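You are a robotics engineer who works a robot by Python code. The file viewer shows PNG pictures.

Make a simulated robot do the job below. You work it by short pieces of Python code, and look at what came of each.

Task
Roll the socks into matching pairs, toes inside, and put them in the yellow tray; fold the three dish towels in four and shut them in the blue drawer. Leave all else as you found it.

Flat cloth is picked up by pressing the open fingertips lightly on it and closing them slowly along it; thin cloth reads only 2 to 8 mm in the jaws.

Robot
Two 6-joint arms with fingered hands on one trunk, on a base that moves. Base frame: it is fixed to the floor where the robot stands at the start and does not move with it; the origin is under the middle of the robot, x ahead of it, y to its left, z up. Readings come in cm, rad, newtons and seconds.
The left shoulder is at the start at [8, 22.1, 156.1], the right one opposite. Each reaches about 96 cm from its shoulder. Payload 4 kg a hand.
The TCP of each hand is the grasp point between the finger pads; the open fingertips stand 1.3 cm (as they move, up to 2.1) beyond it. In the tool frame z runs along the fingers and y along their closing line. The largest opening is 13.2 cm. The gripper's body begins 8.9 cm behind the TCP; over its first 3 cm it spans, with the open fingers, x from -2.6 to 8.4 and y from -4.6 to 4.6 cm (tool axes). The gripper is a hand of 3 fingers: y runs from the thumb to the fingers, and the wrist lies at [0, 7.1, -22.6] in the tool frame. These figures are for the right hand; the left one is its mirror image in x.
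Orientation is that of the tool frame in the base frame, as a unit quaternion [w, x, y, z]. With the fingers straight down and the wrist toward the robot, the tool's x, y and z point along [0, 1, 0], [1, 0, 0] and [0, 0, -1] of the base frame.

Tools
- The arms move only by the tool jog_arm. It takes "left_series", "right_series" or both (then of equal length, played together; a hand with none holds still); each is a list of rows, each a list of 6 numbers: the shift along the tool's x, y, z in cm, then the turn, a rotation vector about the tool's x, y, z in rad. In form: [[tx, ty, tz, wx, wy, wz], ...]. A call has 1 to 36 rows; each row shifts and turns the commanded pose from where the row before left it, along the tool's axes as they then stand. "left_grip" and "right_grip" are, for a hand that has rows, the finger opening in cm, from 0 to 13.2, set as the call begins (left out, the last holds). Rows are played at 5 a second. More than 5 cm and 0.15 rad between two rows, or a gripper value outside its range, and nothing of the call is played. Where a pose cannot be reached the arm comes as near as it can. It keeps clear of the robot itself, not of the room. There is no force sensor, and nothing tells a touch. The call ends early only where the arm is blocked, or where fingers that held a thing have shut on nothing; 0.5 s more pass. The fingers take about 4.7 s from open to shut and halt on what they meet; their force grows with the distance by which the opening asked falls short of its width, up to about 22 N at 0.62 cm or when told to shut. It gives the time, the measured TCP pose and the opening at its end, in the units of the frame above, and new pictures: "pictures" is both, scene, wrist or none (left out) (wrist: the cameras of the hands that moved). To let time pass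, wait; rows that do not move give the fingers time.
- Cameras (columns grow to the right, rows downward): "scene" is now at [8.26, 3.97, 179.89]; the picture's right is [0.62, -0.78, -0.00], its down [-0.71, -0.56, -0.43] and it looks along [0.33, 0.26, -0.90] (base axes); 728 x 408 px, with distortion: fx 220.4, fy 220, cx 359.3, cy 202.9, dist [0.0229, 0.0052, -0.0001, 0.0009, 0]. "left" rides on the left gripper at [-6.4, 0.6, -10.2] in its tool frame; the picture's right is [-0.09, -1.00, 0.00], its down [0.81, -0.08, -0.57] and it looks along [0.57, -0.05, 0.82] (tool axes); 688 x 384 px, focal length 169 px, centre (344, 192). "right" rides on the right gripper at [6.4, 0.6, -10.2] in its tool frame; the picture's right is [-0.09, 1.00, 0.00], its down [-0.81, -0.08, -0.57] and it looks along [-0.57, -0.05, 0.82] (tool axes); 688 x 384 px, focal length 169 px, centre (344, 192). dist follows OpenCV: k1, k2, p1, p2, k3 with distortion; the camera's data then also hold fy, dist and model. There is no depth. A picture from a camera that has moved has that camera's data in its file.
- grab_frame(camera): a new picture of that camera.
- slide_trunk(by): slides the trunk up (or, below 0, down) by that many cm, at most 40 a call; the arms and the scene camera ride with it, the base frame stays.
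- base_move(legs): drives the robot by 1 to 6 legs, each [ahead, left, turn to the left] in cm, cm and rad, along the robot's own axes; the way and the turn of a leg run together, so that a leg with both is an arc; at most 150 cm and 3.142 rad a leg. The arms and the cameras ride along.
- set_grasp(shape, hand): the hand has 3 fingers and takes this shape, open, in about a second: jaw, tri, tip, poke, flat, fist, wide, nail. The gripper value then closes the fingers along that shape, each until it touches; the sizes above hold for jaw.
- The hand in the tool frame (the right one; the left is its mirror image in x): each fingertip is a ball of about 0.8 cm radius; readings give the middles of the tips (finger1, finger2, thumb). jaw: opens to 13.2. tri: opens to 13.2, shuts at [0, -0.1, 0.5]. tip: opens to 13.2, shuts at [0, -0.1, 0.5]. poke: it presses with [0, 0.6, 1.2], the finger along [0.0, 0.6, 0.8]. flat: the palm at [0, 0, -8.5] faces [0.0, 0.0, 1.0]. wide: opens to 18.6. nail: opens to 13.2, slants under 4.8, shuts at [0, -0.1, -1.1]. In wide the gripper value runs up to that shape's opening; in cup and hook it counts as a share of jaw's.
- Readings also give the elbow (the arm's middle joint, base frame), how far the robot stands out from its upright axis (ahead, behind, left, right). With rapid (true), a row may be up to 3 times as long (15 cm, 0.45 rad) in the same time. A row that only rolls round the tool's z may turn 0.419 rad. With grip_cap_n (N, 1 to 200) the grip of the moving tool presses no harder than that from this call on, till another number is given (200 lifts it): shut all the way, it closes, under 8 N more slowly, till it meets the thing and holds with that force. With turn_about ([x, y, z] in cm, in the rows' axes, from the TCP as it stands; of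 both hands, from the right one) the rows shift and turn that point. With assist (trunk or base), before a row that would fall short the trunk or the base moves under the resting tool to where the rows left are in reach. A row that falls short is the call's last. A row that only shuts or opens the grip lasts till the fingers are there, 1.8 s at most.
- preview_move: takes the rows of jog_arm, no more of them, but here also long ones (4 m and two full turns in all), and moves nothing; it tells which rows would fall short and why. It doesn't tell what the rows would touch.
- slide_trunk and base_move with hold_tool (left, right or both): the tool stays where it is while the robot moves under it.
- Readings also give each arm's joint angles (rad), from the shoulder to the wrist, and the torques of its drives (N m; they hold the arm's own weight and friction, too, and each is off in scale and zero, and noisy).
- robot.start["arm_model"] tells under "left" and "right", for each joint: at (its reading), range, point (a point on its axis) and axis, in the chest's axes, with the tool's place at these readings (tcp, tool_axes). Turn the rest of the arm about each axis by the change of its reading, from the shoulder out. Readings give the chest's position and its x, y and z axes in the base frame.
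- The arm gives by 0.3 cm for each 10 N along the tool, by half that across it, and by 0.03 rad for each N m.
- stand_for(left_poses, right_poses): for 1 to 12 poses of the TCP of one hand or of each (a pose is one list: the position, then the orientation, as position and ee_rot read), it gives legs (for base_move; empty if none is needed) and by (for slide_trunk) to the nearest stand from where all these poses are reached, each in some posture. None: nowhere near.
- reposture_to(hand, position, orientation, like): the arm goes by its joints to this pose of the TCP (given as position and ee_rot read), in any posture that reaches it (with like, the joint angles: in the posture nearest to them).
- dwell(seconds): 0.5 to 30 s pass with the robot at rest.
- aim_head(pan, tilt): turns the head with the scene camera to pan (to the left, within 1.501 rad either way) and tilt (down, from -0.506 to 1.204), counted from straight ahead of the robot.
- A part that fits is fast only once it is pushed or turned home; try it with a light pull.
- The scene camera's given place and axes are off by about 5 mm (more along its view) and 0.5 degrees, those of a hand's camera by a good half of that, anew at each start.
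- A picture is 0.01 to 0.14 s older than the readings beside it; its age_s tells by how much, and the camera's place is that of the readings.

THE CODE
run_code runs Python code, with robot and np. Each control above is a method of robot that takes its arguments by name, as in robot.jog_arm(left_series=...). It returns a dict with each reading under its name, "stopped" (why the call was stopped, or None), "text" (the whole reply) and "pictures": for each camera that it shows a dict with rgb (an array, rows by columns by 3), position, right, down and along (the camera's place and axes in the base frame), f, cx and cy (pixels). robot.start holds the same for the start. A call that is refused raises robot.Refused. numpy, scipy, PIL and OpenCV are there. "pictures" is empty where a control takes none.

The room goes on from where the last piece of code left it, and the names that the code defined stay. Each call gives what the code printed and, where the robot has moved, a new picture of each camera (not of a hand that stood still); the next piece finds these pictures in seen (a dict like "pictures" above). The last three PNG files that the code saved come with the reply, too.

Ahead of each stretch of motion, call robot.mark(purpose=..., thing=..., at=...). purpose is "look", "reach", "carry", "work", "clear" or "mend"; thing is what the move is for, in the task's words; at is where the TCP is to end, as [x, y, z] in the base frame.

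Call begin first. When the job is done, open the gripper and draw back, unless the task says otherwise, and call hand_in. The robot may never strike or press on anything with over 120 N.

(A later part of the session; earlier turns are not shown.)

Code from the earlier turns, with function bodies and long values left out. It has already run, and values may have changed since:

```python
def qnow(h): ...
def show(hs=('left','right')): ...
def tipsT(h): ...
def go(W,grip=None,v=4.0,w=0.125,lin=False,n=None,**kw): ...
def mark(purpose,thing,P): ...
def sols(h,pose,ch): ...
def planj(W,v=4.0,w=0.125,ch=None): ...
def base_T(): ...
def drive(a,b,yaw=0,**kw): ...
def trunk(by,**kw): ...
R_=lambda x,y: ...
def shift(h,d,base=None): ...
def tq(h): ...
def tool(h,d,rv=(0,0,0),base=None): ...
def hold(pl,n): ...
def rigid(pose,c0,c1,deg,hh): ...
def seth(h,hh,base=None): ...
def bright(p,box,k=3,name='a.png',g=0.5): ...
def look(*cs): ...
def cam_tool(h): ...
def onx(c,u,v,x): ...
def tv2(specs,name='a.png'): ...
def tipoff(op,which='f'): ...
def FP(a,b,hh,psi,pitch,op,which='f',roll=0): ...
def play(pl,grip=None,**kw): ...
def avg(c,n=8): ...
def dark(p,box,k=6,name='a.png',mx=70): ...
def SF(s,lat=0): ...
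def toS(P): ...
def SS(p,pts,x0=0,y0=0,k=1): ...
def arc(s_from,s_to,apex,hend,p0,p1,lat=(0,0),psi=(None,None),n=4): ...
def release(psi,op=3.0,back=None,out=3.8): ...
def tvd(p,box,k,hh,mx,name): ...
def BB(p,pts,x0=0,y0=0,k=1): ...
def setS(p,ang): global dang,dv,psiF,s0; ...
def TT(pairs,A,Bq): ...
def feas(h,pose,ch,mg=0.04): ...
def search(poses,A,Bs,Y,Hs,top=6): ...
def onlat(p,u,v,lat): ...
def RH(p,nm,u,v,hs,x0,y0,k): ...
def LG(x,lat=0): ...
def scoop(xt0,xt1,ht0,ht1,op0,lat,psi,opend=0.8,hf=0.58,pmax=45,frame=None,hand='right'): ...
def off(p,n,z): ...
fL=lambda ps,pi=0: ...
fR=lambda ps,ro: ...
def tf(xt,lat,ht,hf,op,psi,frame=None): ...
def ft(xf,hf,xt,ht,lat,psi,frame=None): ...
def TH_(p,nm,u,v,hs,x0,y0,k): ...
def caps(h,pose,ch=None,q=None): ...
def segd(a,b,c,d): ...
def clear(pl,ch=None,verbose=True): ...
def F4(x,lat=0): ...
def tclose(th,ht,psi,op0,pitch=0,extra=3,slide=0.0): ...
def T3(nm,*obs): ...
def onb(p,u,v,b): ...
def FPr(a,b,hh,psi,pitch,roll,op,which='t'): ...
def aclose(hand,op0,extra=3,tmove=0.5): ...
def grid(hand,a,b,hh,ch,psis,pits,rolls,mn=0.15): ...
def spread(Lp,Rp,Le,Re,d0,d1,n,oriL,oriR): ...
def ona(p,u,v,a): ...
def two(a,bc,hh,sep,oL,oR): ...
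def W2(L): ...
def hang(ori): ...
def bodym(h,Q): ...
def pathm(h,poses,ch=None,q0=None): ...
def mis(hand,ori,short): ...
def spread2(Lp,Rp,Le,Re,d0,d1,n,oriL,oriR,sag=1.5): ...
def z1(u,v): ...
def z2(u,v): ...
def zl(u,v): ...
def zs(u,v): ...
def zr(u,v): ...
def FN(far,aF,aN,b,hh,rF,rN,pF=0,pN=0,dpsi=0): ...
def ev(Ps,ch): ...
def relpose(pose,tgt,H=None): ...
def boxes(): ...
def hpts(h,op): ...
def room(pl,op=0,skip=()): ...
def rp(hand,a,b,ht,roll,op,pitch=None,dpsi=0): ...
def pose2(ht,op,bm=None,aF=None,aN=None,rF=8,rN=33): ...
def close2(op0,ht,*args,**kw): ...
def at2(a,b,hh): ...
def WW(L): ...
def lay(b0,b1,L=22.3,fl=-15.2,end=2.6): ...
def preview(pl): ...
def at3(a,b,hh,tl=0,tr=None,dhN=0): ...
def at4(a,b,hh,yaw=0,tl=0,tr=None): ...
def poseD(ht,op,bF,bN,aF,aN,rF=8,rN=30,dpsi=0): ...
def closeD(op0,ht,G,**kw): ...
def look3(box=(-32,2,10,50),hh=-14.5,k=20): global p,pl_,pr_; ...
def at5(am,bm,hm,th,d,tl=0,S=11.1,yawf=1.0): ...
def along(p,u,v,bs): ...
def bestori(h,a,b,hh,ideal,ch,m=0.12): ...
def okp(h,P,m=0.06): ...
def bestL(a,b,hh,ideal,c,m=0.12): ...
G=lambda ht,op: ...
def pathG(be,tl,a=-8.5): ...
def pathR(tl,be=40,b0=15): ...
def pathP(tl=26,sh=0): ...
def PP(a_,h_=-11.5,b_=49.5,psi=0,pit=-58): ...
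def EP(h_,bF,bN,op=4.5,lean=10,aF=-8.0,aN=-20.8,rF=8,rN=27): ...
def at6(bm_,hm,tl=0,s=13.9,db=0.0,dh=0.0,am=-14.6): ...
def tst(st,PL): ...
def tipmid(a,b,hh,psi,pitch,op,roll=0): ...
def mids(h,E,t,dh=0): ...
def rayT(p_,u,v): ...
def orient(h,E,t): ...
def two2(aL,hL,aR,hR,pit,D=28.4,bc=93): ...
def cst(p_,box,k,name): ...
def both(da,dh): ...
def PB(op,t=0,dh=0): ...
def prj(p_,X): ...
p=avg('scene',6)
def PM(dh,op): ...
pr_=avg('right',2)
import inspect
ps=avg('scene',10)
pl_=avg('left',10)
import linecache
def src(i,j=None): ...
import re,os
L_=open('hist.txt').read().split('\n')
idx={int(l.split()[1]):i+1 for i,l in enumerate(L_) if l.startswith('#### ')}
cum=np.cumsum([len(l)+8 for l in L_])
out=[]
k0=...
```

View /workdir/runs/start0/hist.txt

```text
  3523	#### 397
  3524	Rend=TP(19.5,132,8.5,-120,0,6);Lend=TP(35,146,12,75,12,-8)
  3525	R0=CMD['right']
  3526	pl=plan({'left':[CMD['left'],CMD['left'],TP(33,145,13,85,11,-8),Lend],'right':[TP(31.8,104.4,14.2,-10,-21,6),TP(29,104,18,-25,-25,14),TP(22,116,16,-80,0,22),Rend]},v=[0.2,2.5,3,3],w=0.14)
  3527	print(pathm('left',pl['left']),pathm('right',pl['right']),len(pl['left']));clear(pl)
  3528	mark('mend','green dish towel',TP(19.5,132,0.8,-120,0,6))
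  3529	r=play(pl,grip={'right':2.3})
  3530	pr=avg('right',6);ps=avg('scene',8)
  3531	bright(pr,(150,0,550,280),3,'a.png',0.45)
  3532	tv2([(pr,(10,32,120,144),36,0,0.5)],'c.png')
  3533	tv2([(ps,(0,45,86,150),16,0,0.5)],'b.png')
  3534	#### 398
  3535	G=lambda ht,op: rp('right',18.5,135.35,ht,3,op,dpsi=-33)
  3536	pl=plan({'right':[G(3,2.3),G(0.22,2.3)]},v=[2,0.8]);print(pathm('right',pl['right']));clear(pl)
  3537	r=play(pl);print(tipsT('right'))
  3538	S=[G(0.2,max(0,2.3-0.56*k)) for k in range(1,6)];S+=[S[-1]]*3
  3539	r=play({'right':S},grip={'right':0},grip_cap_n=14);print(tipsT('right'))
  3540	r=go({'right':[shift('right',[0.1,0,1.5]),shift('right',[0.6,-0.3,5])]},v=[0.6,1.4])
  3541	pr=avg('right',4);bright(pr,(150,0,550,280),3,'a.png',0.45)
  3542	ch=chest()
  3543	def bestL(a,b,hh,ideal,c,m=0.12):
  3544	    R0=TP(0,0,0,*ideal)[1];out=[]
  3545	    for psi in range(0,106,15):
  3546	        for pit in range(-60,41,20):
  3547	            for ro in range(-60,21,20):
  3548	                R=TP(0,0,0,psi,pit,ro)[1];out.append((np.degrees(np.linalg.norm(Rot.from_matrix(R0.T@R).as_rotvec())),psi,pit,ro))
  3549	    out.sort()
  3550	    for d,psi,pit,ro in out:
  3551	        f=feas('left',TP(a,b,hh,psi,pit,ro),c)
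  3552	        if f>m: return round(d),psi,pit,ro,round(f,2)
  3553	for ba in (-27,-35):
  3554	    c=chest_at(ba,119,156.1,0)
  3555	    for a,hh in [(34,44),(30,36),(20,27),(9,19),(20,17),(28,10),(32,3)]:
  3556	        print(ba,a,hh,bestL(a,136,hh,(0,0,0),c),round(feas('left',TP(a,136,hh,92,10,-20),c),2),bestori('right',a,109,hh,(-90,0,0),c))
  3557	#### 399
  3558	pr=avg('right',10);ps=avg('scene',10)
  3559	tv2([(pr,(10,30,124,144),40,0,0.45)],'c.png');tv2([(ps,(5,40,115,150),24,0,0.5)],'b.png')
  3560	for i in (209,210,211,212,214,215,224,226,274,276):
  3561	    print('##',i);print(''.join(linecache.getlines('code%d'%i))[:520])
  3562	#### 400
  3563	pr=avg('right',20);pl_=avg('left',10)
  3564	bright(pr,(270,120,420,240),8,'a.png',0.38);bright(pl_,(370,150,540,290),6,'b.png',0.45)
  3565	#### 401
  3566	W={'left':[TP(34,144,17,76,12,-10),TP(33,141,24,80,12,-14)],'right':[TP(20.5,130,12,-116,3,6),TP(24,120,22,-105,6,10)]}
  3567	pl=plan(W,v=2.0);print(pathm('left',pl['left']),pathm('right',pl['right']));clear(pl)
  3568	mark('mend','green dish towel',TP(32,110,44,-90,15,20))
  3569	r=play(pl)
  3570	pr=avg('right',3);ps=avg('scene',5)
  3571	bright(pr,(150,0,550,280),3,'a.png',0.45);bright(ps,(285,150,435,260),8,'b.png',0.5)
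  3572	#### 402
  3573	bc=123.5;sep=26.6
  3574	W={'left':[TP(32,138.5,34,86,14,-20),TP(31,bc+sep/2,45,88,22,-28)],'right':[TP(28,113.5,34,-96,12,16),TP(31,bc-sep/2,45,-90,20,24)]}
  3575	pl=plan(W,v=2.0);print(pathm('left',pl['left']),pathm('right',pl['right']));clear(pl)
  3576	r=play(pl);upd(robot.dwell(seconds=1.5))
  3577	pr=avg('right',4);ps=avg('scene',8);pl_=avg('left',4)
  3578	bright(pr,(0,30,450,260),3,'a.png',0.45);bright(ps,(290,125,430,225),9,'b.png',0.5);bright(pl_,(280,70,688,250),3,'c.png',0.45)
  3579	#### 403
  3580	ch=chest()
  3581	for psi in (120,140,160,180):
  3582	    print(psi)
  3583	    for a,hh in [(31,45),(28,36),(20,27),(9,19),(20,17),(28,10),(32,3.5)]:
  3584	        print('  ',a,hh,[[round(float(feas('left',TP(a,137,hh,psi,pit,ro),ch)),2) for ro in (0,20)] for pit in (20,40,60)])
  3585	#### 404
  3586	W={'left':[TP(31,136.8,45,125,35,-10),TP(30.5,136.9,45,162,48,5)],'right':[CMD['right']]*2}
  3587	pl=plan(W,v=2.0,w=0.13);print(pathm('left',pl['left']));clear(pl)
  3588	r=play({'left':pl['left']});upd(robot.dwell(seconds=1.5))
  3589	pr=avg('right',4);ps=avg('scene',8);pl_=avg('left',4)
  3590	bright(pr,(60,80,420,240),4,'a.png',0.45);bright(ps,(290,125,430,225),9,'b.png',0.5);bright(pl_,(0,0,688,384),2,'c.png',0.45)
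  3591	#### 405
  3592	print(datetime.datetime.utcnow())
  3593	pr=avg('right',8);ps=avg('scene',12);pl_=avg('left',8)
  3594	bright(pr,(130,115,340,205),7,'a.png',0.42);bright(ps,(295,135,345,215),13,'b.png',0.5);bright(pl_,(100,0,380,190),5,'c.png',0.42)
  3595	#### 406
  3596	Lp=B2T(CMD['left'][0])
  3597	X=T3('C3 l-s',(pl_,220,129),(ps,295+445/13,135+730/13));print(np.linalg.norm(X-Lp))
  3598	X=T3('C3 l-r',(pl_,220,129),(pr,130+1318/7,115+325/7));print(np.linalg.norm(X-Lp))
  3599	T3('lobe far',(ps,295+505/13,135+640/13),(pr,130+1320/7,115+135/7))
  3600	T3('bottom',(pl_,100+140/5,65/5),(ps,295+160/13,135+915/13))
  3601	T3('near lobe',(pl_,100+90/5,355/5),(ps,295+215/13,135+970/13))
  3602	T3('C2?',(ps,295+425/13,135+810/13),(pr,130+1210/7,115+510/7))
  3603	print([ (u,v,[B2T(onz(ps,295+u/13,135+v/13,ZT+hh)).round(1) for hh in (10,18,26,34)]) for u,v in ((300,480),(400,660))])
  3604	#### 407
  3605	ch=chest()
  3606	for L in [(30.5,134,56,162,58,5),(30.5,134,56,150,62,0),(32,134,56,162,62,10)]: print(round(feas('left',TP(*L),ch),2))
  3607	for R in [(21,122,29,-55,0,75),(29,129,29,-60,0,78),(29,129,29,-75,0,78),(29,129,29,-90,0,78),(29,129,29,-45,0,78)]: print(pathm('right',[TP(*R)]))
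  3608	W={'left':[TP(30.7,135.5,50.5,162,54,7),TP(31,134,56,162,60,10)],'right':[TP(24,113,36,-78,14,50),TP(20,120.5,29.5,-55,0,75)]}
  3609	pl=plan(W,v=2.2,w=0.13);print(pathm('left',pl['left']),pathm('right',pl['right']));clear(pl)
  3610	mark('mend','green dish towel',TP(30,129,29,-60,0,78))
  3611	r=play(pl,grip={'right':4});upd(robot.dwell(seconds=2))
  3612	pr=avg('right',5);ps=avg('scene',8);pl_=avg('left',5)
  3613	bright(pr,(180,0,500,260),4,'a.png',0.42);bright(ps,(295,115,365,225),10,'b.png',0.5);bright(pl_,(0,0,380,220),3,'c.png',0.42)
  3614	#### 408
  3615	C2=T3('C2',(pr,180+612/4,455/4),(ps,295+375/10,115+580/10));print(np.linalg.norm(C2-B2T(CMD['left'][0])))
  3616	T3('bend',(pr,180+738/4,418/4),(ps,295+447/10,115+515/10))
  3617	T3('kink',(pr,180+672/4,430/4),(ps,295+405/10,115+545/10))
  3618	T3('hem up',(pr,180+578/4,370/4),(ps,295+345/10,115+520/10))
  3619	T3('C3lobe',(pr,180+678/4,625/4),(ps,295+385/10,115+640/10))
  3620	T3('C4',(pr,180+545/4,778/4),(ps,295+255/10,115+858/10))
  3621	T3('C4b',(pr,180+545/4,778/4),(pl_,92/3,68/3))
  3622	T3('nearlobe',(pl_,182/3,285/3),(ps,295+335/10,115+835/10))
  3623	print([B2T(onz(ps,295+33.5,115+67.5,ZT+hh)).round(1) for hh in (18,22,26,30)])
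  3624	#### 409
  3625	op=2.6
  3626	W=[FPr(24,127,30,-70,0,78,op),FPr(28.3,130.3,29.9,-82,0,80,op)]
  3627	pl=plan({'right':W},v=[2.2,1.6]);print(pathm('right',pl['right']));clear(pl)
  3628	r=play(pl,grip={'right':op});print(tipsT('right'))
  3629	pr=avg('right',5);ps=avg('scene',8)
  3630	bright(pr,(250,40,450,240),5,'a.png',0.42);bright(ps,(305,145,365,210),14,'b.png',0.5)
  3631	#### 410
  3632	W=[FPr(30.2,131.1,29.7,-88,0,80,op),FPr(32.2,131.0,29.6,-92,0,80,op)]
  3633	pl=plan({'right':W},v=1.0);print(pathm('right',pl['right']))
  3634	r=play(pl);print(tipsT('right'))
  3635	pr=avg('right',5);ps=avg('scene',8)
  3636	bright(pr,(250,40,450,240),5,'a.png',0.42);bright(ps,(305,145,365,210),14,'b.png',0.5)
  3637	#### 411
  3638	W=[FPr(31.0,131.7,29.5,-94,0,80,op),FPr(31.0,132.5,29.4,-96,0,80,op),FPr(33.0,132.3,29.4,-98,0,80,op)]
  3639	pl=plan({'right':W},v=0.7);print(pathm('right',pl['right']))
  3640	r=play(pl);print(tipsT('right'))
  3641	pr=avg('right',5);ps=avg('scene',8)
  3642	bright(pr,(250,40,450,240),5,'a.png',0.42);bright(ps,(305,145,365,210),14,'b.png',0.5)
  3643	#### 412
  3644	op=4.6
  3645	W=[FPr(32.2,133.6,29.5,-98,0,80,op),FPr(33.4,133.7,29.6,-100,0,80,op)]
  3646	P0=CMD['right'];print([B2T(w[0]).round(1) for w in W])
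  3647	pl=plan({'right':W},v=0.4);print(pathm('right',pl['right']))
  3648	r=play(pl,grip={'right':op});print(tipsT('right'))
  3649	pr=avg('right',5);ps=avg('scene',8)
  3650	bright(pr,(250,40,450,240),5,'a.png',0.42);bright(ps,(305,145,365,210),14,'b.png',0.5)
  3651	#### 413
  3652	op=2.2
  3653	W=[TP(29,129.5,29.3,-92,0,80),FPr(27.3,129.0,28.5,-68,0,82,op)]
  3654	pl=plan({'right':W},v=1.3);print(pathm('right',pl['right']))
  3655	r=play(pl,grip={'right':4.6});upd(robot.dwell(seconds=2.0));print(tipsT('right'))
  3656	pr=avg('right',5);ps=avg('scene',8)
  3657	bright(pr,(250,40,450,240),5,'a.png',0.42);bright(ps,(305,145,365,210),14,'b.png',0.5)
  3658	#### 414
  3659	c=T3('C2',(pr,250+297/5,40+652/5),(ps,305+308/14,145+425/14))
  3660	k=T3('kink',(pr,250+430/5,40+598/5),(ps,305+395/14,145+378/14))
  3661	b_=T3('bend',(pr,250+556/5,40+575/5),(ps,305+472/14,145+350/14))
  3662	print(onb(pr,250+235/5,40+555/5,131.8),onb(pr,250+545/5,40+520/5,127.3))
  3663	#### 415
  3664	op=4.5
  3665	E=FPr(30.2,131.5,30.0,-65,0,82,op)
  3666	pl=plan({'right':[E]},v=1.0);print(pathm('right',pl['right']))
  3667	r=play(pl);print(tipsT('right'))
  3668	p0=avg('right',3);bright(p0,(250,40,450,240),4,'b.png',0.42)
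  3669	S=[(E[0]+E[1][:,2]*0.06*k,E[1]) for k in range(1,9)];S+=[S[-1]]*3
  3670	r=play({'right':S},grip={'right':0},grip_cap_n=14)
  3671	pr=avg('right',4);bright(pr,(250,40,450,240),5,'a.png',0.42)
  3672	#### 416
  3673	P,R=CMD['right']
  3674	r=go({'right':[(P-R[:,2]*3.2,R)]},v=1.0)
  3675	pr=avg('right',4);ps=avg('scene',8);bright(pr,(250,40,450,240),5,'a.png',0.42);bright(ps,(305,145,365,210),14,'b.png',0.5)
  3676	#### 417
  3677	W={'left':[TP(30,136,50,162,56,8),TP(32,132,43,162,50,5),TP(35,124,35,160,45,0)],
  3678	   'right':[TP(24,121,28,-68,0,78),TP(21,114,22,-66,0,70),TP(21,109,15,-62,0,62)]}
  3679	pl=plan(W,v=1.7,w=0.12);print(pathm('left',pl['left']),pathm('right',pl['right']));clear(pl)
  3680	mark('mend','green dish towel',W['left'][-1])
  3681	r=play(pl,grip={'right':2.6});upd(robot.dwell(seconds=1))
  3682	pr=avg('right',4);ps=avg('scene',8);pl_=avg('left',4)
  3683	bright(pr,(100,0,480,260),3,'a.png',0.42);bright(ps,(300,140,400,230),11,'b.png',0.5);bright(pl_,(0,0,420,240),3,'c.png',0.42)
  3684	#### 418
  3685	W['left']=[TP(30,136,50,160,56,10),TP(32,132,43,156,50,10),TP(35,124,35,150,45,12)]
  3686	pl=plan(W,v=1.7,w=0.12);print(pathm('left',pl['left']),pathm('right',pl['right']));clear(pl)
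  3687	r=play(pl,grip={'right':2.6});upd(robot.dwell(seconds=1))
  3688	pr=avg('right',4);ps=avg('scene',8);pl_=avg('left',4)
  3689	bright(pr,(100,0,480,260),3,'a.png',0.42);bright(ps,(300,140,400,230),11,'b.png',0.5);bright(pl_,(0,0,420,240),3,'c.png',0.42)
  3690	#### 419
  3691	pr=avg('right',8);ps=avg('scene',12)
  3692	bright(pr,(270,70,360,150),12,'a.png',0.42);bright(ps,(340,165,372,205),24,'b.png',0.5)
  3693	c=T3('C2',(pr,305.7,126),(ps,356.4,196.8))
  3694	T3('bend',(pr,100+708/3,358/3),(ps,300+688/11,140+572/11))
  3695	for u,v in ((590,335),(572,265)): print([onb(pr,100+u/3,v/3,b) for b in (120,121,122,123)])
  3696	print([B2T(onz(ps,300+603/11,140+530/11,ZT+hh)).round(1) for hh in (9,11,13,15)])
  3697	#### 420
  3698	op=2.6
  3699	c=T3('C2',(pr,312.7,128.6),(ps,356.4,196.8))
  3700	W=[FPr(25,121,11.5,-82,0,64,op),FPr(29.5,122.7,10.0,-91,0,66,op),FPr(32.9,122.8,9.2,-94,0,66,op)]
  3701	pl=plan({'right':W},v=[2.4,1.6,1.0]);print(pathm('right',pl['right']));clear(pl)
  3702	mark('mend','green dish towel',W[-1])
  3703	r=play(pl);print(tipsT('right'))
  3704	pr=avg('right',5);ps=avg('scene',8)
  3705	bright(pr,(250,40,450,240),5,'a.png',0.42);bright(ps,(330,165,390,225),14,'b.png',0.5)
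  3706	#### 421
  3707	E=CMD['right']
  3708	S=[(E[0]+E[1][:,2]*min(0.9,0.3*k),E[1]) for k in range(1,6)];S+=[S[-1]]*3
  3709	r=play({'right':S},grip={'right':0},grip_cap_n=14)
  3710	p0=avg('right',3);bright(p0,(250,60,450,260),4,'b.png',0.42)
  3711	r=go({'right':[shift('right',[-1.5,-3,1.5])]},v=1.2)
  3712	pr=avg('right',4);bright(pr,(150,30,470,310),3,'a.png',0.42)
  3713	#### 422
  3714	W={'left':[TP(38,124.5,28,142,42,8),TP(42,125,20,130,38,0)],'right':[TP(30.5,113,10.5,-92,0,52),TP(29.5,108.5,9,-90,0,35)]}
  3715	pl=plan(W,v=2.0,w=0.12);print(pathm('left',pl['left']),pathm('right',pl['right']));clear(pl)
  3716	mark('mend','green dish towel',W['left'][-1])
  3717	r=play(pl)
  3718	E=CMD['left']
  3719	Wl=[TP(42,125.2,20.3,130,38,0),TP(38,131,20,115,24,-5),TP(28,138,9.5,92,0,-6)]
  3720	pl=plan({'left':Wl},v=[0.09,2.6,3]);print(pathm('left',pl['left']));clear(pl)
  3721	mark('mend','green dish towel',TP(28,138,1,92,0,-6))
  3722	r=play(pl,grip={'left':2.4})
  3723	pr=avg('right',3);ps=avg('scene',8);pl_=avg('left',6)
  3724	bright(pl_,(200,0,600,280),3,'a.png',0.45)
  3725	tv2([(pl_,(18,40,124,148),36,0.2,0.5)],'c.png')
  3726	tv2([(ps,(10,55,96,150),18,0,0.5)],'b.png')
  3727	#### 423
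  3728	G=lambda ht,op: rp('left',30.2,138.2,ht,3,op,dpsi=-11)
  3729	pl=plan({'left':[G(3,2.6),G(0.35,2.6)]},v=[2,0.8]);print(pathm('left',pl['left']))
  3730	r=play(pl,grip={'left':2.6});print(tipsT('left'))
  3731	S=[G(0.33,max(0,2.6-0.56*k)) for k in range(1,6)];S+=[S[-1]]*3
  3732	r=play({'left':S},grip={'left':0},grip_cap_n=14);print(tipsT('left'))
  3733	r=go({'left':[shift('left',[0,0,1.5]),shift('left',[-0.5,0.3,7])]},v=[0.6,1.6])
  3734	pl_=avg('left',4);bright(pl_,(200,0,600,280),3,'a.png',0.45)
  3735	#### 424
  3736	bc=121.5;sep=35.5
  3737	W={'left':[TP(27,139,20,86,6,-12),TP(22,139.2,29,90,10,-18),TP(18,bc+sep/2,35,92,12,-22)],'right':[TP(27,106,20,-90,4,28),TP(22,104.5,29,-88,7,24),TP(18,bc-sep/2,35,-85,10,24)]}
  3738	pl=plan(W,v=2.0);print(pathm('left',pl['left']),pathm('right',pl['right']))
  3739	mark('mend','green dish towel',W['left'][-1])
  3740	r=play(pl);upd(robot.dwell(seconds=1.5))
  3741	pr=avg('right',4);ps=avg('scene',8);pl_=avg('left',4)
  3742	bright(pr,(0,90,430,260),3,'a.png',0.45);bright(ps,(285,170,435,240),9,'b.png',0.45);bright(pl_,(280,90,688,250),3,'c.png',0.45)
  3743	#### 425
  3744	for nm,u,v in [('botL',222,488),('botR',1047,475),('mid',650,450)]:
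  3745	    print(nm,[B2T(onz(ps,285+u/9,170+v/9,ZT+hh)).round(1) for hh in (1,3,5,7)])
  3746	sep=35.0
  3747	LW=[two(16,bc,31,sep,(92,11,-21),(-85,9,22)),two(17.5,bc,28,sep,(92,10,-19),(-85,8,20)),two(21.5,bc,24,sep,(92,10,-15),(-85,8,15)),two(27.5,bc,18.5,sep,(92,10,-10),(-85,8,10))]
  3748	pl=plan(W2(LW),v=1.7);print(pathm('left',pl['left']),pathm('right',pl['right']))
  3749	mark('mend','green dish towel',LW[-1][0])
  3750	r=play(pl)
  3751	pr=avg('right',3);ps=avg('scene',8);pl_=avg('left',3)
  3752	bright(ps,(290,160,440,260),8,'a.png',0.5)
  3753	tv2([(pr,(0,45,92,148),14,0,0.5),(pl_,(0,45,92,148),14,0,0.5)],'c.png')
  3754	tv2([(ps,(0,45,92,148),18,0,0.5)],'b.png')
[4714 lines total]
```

View /workdir/runs/start0/hist.txt

```text
  3755	#### 426
  3756	bc=121.6
  3757	LW=[two(32,bc,16,sep,(92,10,-8),(-85,8,8)),two(36.5,bc,13,sep,(92,10,-8),(-85,8,8))]
  3758	pl=plan(W2(LW),v=1.8)
  3759	LW2=[two(32,bc,13.2,sep,(92,10,-12),(-85,8,12)),two(27.5,bc,10.8,sep,(92,10,-16),(-85,8,16)),two(24.3,bc,6.8,sep,(92,10,-18),(-85,8,20))]
  3760	pl2=plan(W2(LW2),v=1.7,start={h:pl[h][-1] for h in pl})
  3761	full={h:pl[h]+pl2[h] for h in pl};print(pathm('left',full['left']),pathm('right',full['right']))
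  3762	mark('mend','green dish towel',LW2[-1][0])
  3763	r=play(full)
  3764	pr=avg('right',4);ps=avg('scene',8);pl_=avg('left',4)
  3765	bright(ps,(290,170,440,250),9,'a.png',0.5)
  3766	tv2([(pr,(12,42,95,122),26,0,0.5),(pl_,(12,42,120,148),26,0,0.5)],'c.png')
  3767	tv2([(ps,(10,45,92,148),20,0,0.5)],'b.png')
  3768	#### 427
  3769	bc=121.7
  3770	LW=[two(22.3,bc,4.6,sep,(92,10,-18),(-85,8,22)),two(21.0,bc,2.6,sep,(92,10,-18),(-85,8,24))]
  3771	pl=plan(W2(LW),v=1.0);print(pathm('left',pl['left']),pathm('right',pl['right']))
  3772	mark('mend','green dish towel',LW[-1][0])
  3773	r=play(pl)
  3774	pr=avg('right',4);ps=avg('scene',8);pl_=avg('left',6)
  3775	bright(pl_,(220,20,560,280),4,'a.png',0.45)
  3776	tv2([(pr,(12,40,95,122),26,0.3,0.5),(pl_,(12,40,120,148),26,0.3,0.5)],'c.png')
  3777	tv2([(ps,(10,45,92,148),20,0.3,0.5)],'b.png')
  3778	#### 428
  3779	oLe=(92,10,-18);oRe=(-85,8,24)
  3780	Wl=[TP(20.9,140.6,2.6,*oLe),TP(20.8,141.8,2.9,*oLe),TP(20,142.8,5.3,*oLe),TP(19.5,141,11,92,8,-14)]
  3781	Wr=[TP(20.8,103.4,2.6,*oRe),TP(19.6,102,2.6,*oRe),TP(16.5,100.6,3.7,*oRe),TP(15.5,102,10,-87,6,24)]
  3782	pl=plan({'left':Wl,'right':Wr},v=[0.4,0.6,1.2,2.5]);print(pathm('left',pl['left']),pathm('right',pl['right']))
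  3783	mark('clear','green dish towel',Wr[-1])
  3784	r=play(pl,grip={'left':3.5,'right':3.5})
  3785	pr=avg('right',5);ps=avg('scene',10);pl_=avg('left',6)
  3786	bright(pl_,(220,0,560,260),4,'a.png',0.45)
  3787	tv2([(pr,(12,40,95,122),26,0.3,0.5),(pl_,(12,40,120,148),26,0.3,0.5)],'c.png')
  3788	tv2([(ps,(10,45,92,148),20,0.3,0.5)],'b.png')
  3789	#### 429
  3790	print(datetime.datetime.utcnow())
  3791	stand=(-33,132.5,-0.28);bm=122.6;aF=32.9;aN=22.4
  3792	c=chest_at(stand[0],stand[1],144,stand[2])
  3793	print(ev([pose2(0.45,4.5,bm,aF,aN,8,31),pose2(9,4.5,bm,aF,aN,8,31),pose2(25,0,bm,aF-8,aN-8,8,31)],c))
  3794	pre=pose2(9,4.5,bm,aF,aN,8,31);rel={h:relpose(pre[h],stand,144.1) for h in pre}
  3795	print([B2T(rel[h][0]).round(1) for h in rel])
  3796	pl=plan({h:[shift(h,[2,-2 if h=='left' else 2,5]),rel[h]] for h in rel},v=3);print(pathm('left',pl['left']),pathm('right',pl['right']));c_=clear(pl)
  3797	assert c_[0]>1.2
  3798	mark('reach','green dish towel',pose2(0.5,4.5,bm,aF,aN,8,31)['left'])
  3799	r=play(pl,grip={'left':4.5,'right':4.5})
  3800	r=drive(*stand);print(r['stopped']);trunk(-12);show()
  3801	pr=avg('right',4);ps=avg('scene',6);pl_=avg('left',4)
  3802	tv2([(pr,(10,42,96,148),15,0.3,0.55),(pl_,(10,42,96,148),15,0.3,0.55)],'c.png')
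  3803	tv2([(ps,(8,42,92,148),18,0.3,0.6)],'b.png')
  3804	#### 430
  3805	import datetime,inspect,linecache
  3806	print(datetime.datetime.utcnow())
  3807	for f in [pose2,close2,at2,at3,at4,at5,WW,lay,plan,play,go,drive,mark,look3,tv2,shift,TP]:
  3808	    try: print(inspect.getsource(f))
  3809	    except Exception as e: print(f,e)
  3810	show()
  3811	#### 431
  3812	look3((10,45,95,150),-0.2,14)
  3813	Image.fromarray(p['rgb']).resize((1456,816)).save('b.png')
  3814	#### 432
  3815	bm=122.7;aF=32.9;aN=22.4
  3816	A=[pose2(3.4,4.5,bm,aF,aN,8,31),pose2(0.5,4.5,bm,aF,aN,8,31)]
  3817	mark('reach','green dish towel',A[-1]['left'])
  3818	play(plan(WW(A),v=[2,0.8]));show()
  3819	mark('work','green dish towel',A[-1]['left'])
  3820	play(close2(4.5,0.45,bm,aF,aN,8,31),grip={'left':0,'right':0},grip_cap_n=14);show()
  3821	go({h:[shift(h,[0,0,1.5]),shift(h,[0,0,7])] for h in CMD},v=[0.6,1.6]);show()
  3822	look3((10,45,95,150),-0.2,14)
  3823	Image.fromarray(np.hstack([pl_['rgb'],pr_['rgb']])).save('b.png')
  3824	#### 433
  3825	ORI={h:CMD[h][1] for h in CMD};OFF={h:B2T(CMD[h][0])-B2T(CMD['left'][0]) for h in CMD}
  3826	print(OFF)
  3827	W=WW([at2(32.8,122.7,16),at2(32.8,122.7,27)])
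  3828	mark('carry','green dish towel',W['left'][-1])
  3829	go(W,v=[2,2.2]);show()
  3830	p=avg('scene',4);pl_=avg('left',3);pr_=avg('right',3)
  3831	Image.fromarray(np.hstack([pl_['rgb'],pr_['rgb']])).save('b.png')
  3832	#### 434
  3833	print(inspect.getsource(ev));print(inspect.getsource(room));print(inspect.getsource(relpose))
  3834	ch=chest_at(-58,50,144.1,-0.28)
  3835	for be,tl in [(18,30),(20,30),(21,35),(20,20),(22,40)]:
  3836	    L=[at3(-8.5,be+27,12,0),at3(-8.5,be+26,8,5),at3(-8.5,be+20,4.5,15),at3(-8.5,be+12,-1,tl*.8),at3(-8.5,be+6,-6,tl),at3(-8.5,be,-12.4,tl)]
  3837	    try: print(be,tl,ev(L,ch),room(WW(L),0),room(WW(L[-1:]),2.6))
  3838	    except Exception as e: print(be,tl,e)
  3839	#### 435
  3840	def pathG(be,tl,a=-8.5):
  3841	    return [at3(a,be+27,12,0),at3(a,be+26,8,5),at3(a,be+20,4.5,min(12,tl)),at3(a,be+12,-1,tl*.8),at3(a,be+6,-6,tl),at3(a,be,-12.4,tl)]
  3842	L=pathG(20,22)
  3843	import time;t0=time.time()
  3844	for (a,b,yw,H) in [(-58,50,-0.28,144),(-58,50,-0.28,138),(-58,55,-0.28,140),(-58,45,-0.28,140),(-62,55,-0.28,140),(-56,58,-0.4,140),(-62,50,-0.28,136)]:
  3845	    ch=chest_at(a,b,H,yw)
  3846	    print((a,b,yw,H),[[round(feas(h,P[h],ch),2) for P in L] for h in ('left','right')],round(time.time()-t0))
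  3847	#### 436
  3848	res=[]
  3849	for tl in (22,15):
  3850	  L=pathG(20,tl);res=[]
  3851	  for a in (-52,-56,-60):
  3852	    for b in (34,38,42,46,50):
  3853	        for yw in (-0.15,-0.28,-0.42):
  3854	            for H in (132,138,144):
  3855	                ch=chest_at(a,b,H,yw)
  3856	                m=feas('left',L[-1]['left'],ch)
  3857	                if m<0.1: continue
  3858	                m=min(m,*[feas(h,P[h],ch) for P in L for h in P])
  3859	                if m>0.1: res.append((round(float(m),2),a,b,yw,H))
  3860	  res.sort(reverse=True)
  3861	  print(tl,len(res))
  3862	  for r_ in res[:14]: print(r_,ev(L,chest_at(r_[1],r_[2],r_[4],r_[3])))
  3863	  print([r_ for r_ in res if r_[4]==144][:8])
  3864	#### 437
  3865	for be,tl in ((21,22),(22,25)):
  3866	  L=pathG(be,tl);res=[]
  3867	  for a in (-47,-50,-53,-56):
  3868	    for b in (46,49,52,55):
  3869	        for yw in (-0.35,-0.45,-0.55):
  3870	            for H in (144.1,138):
  3871	                ch=chest_at(a,b,H,yw)
  3872	                m=feas('left',L[-1]['left'],ch)
  3873	                if m<0.1: continue
  3874	                m,c=ev(L,ch)
  3875	                if m>0.1 and c>0.8: res.append((round(float(m),2),float(c),a,b,yw,H))
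  3876	  res.sort(reverse=True)
  3877	  print(be,tl,len(res),room(WW(L),0),room(WW(L[-1:]),2.6))
  3878	  print(res[:8]);print([r_ for r_ in res if r_[5]>140][:8])
  3879	#### 438
  3880	be,tl=21,22
  3881	ch=chest_at(-53,49,144.1,-0.45)
  3882	print(ev([at3(-8.5,46,24.5,0),at3(-2,40,26,0)],ch))
  3883	mark('carry','green dish towel',at3(-8.5,be,-12.4,tl)['left'])
  3884	drive(-53,49,-0.45);show()
  3885	W=WW([at3(-3,40,26.5,0),at3(-8.5,47.5,24,0)])
  3886	pl=plan(W,v=2.4,w=0.08)
  3887	for h in pl: print(h,pathm(h,pl[h]))
  3888	print(clear(pl))
  3889	#### 439
  3890	W=WW([at3(-3.5,39,26,0),at3(-8.5,47.5,20.5,0)])
  3891	pl=plan(W,v=2.4,w=0.08)
  3892	for h in pl: print(h,pathm(h,pl[h]))
  3893	play(pl)
  3894	trunk(-6);show()
  3895	L=[at3(-8.5,48,10.2,0),at3(-8.5,45,7,6),at3(-8.5,38,2.6,13),at3(-8.5,31.5,-3,19),at3(-8.5,25,-8.8,22),at3(-8.5,21,-12.3,22)]
  3896	pl=plan(WW(L),v=[2,1.6,1.8,1.8,1.8,1.4],w=0.08)
  3897	for h in pl: print(h,pathm(h,pl[h]))
  3898	print(clear(pl),room(pl,0))
  3899	print(preview(pl))
  3900	#### 440
  3901	play(pl);show()
  3902	look3((-32,2,10,56),-14,16)
  3903	Image.fromarray(np.hstack([pl_['rgb'],pr_['rgb']])).save('b.png')
  3904	#### 441
  3905	print(inspect.getsource(bright))
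  3906	p=avg('scene',16);pr_=avg('right',10);pl_=avg('left',10)
  3907	bright(p,(320,215,420,285),12,'a.png',0.5)
  3908	bright(pr_,(130,120,400,270),5,'b.png',0.45)
  3909	bright(pl_,(130,60,400,310),4,'c.png',0.45)
  3910	#### 442
  3911	for b_,t_ in ((18,22),(18,18),(17.5,15),(17,12),(16.5,10)):
  3912	    Lx=[at3(-8.5,b_,-12.5,t_)]
  3913	    q=plan(WW(Lx),v=0.7,w=0.05)
  3914	    print(b_,t_,[pathm(h,q[h]) for h in q],room(q,0),room(WW(Lx),2.6),preview(q))
  3915	#### 443
  3916	Lx=[at3(-8.5,18.3,-12.4,15)]
  3917	q=plan(WW(Lx),v=0.6,w=0.05)
  3918	print(room(q,0),room(WW(Lx),2.6))
  3919	mark('work','green dish towel',Lx[0]['left'])
  3920	play(q);show()
  3921	p=avg('scene',10);pr_=avg('right',6);pl_=avg('left',6)
  3922	tv2([(p,(-32,2,10,50),20,-15,0.6)],'a.png')
  3923	tv2([(pl_,(-32,2,10,50),18,-13,0.55),(pr_,(-32,2,10,50),18,-13,0.55)],'c.png')
  3924	#### 444
  3925	print(datetime.datetime.utcnow())
  3926	def pathR(tl,be=40,b0=15):
  3927	    return [at3(-8.5,22,-7,8),at3(-8.5,23,2,0),at3(-8.5,19,9.5,0),at3(-8.5,b0,8.6,0),at3(-8.5,b0+3,5.3,-tl*0.3),at3(-8.5,b0+9,1.5,-tl*.6),at3(-8.5,b0+15.5,-4.5,-tl*.85),at3(-8.5,be-4,-10.3,-tl),at3(-8.5,be,-12.3,-tl)]
  3928	for tl in (15,25,32,40):
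  3929	    q=plan(WW(pathR(tl)),v=1.9,w=0.08)
  3930	    print(tl,[pathm(h,q[h]) for h in q],clear(q,verbose=False),room(q,0),preview(q))
  3931	#### 445
  3932	Lx=[at3(-8.5,21,-7,8),at3(-8.5,22,2,0),at3(-8.5,20,9.8,0),at3(-8.5,14.5,10,0)]
  3933	mark('mend','green dish towel',at3(-8.5,37,-12.3,-28)['left'])
  3934	q=plan(WW(Lx),v=[1.8,2.2,2.2,1.5],w=0.08)
  3935	play(q);show()
  3936	pr_=avg('right',4);pl_=avg('left',4)
  3937	Image.fromarray((255*(np.hstack([pl_['rgb'],pr_['rgb']])/255.)**0.6).astype(np.uint8)).save('b.png')
  3938	#### 446
  3939	tl=28
  3940	Lx=[at3(-8.5,14.8,7.2,-2),at3(-8.5,18,4.2,-8),at3(-8.5,23.5,0.3,-16),at3(-8.5,29.5,-5.3,-24),at3(-8.5,34.5,-10.2,-tl),at3(-8.5,37.5,-12.1,-tl)]
  3941	mark('carry','green dish towel',Lx[-1]['left'])
  3942	q=plan(WW(Lx),v=[1.8,1.6,1.8,1.8,1.8,1.3],w=0.08)
  3943	print(room(q,0))
  3944	play(q);show()
  3945	p=avg('scene',10);pr_=avg('right',6);pl_=avg('left',6)
  3946	tv2([(p,(-32,2,8,48),20,-15,0.6)],'a.png')
  3947	tv2([(pl_,(-32,2,8,48),18,-13.5,0.55),(pr_,(-32,2,8,48),18,-13.5,0.55)],'c.png')
  3948	#### 447
  3949	Lx=[at3(-8.5,37.6,-11.7,-tl)]
  3950	mark('clear','green dish towel',at3(-8.5,42,4,-10)['left'])
  3951	q=plan(WW(Lx),n=6,ease=False)
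  3952	play(q,grip={'left':2.8,'right':2.8});show()
  3953	Lx=[at3(-8.5,39,-8.5,-tl),at3(-8.5,43,2,-12),at3(-8.5,46,9,0)]
  3954	q=plan(WW(Lx),v=[1.0,2.2,2.6],w=0.09)
  3955	play(q,grip={'left':4.5,'right':4.5});show()
  3956	p=avg('scene',10);pr_=avg('right',6);pl_=avg('left',6)
  3957	tv2([(p,(-32,2,8,68),16,-14.5,0.6)],'a.png')
  3958	tv2([(pl_,(-32,2,8,68),13,-14,0.55),(pr_,(-32,2,8,68),13,-14,0.55)],'c.png')
  3959	#### 448
  3960	p=avg('scene',12)
  3961	tv2([(p,(2,40,52,100),20,0.0,0.8)],'a.png')
  3962	print(inspect.getsource(rp))
  3963	print(''.join(linecache.getlines('code316'))[:1500])
  3964	#### 449
  3965	bm=77.2;aF=27.4;aN=15.0
  3966	ORI0,OFF0=dict(ORI),dict(OFF)
  3967	for rN in (31,27):
  3968	    Pk=pose2(0.4,0,bm,aF,aN,8,rN)
  3969	    ORI={h:Pk[h][1] for h in Pk};OFF={h:B2T(Pk[h][0])-B2T(Pk['left'][0]) for h in Pk}
  3970	    def pathP(be,tl,a=-8.2):
  3971	        return [at3(a,be+21,8,0),at3(a,be+20,3.8,4),at3(a,be+16,1.0,12),at3(a,be+10,-3,tl*.8),at3(a,be+4,-8,tl),at3(a,be,-10.2,tl)]
  3972	    L=pathP(42,26)
  3973	    print(rN,OFF,room(WW(L),0),room(WW(L[-1:]),2.8))
  3974	    pick=[pose2(9,4.5,bm,aF,aN,8,rN),pose2(0.4,4.5,bm,aF,aN,8,rN),at2(aF,bm,21)]
  3975	    res=[]
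  3976	    for a in (-41,-44,-47):
  3977	        for b in (78,82,86,90):
  3978	            for yw in (-0.28,-0.45):
  3979	                m,c=ev(pick,chest_at(a,b,138.1,yw))
  3980	                if m>0.1: res.append((round(float(m),2),float(c),a,b,yw))
  3981	    print(sorted(res,key=lambda r:-min(r[0]*8,r[1]))[:6])
  3982	    res=[]
  3983	    for a in (-52,-56,-60):
  3984	        for b in (56,60,64,68,72):
  3985	            for yw in (-0.28,-0.45):
  3986	                m,c=ev(L+[at3(-8.2,63,19)],chest_at(a,b,138.1,yw))
  3987	                if m>0.05: res.append((round(float(m),2),float(c),a,b,yw))
  3988	    print(sorted(res,key=lambda r:-min(r[0]*8,r[1]))[:6])
  3989	#### 450
  3990	rN=31
  3991	pre=pose2(9,4.5,bm,aF,aN,8,rN)
  3992	mark('reach','purple dish towel',pre['left'])
  3993	drive(-44,90,-0.28);show()
  3994	mid={h:((CMD[h][0]+pre[h][0])/2+ez*2,Slerp([0,1],Rot.from_matrix([CMD[h][1],pre[h][1]]))(0.5).as_matrix()) for h in CMD}
  3995	q=plan(WW([mid,pre]),v=3.6,w=0.1)
  3996	print([pathm(h,q[h]) for h in q],clear(q,verbose=False))
  3997	play(q);show()
  3998	look3((4,38,54,100),0.0,16)
  3999	#### 451
  4000	bm=77.5
  4001	A=[pose2(3.4,4.5,bm,aF,aN,8,rN),pose2(0.38,4.5,bm,aF,aN,8,rN)]
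  4002	mark('reach','purple dish towel',A[-1]['left'])
  4003	play(plan(WW(A),v=[2,0.8]))
  4004	mark('work','purple dish towel',A[-1]['left'])
  4005	play(close2(4.5,0.33,bm,aF,aN,8,rN),grip={'left':0,'right':0},grip_cap_n=14)
  4006	go({h:[shift(h,[0,0,1.5]),shift(h,[0,0,6])] for h in CMD},v=[0.6,1.6])
  4007	look3((4,38,54,100),0.0,16)
  4008	#### 452
  4009	pl_=avg('left',8);pr_=avg('right',8)
  4010	bright(pl_,(220,60,500,330),4,'a.png',0.6)
  4011	bright(pr_,(200,0,490,250),4,'b.png',0.6)
  4012	print({k:v for k,v in ST.items() if 'open' in k or 'finger' in k or 'thumb' in k})
  4013	#### 453
  4014	pA=pl_
  4015	W={'left':[shift('left',[0,0,-2.6])],'right':[shift('right',[0,0,0.3])]}
  4016	mark('mend','purple dish towel',W['left'][-1])
  4017	play(plan(W,n=9,ease=True),grip={'right':5.0})
  4018	pl_=avg('left',8);pr_=avg('right',8)
  4019	tv2([(pA,(20,38,58,96),20,0,0.6),(pl_,(20,38,58,96),20,0,0.6)],'c.png')
  4020	bright(pl_,(190,40,530,330),3,'a.png',0.6)
  4021	bright(pr_,(180,0,520,270),3,'b.png',0.6)
  4022	#### 454
  4023	tv2([(pr_,(6,34,58,96),22,0,0.6),(pr_,(6,34,58,96),22,2,0.6)],'c.png')
  4024	tv2([(pl_,(4,30,62,92),24,2,0.6)],'a.png')
  4025	#### 455
  4026	bR=78.0;aR=15.0
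  4027	A=[rp('right',aR,bR,3.2,rN,5.0),rp('right',aR,bR,0.75,rN,5.0)]
  4028	q=plan({'right':A,'left':[CMD['left']]*2},v=[1.6,0.8])
  4029	print(clear(q,verbose=False))
  4030	mark('mend','purple dish towel',A[-1])
  4031	play({'right':q['right']})
  4032	S=[rp('right',aR,bR,0.75,rN,max(0,5.0-0.56*k)) for k in range(1,10)];S+=[S[-1]]*3
  4033	play({'right':S},grip={'right':0},grip_cap_n=14)
  4034	print(ST['right_fingertips'])
  4035	pl_=avg('left',6);pr_=avg('right',6)
  4036	bright(pl_,(190,40,530,330),3,'a.png',0.6)
  4037	bright(pr_,(180,0,520,290),3,'b.png',0.6)
[4714 lines total]
```

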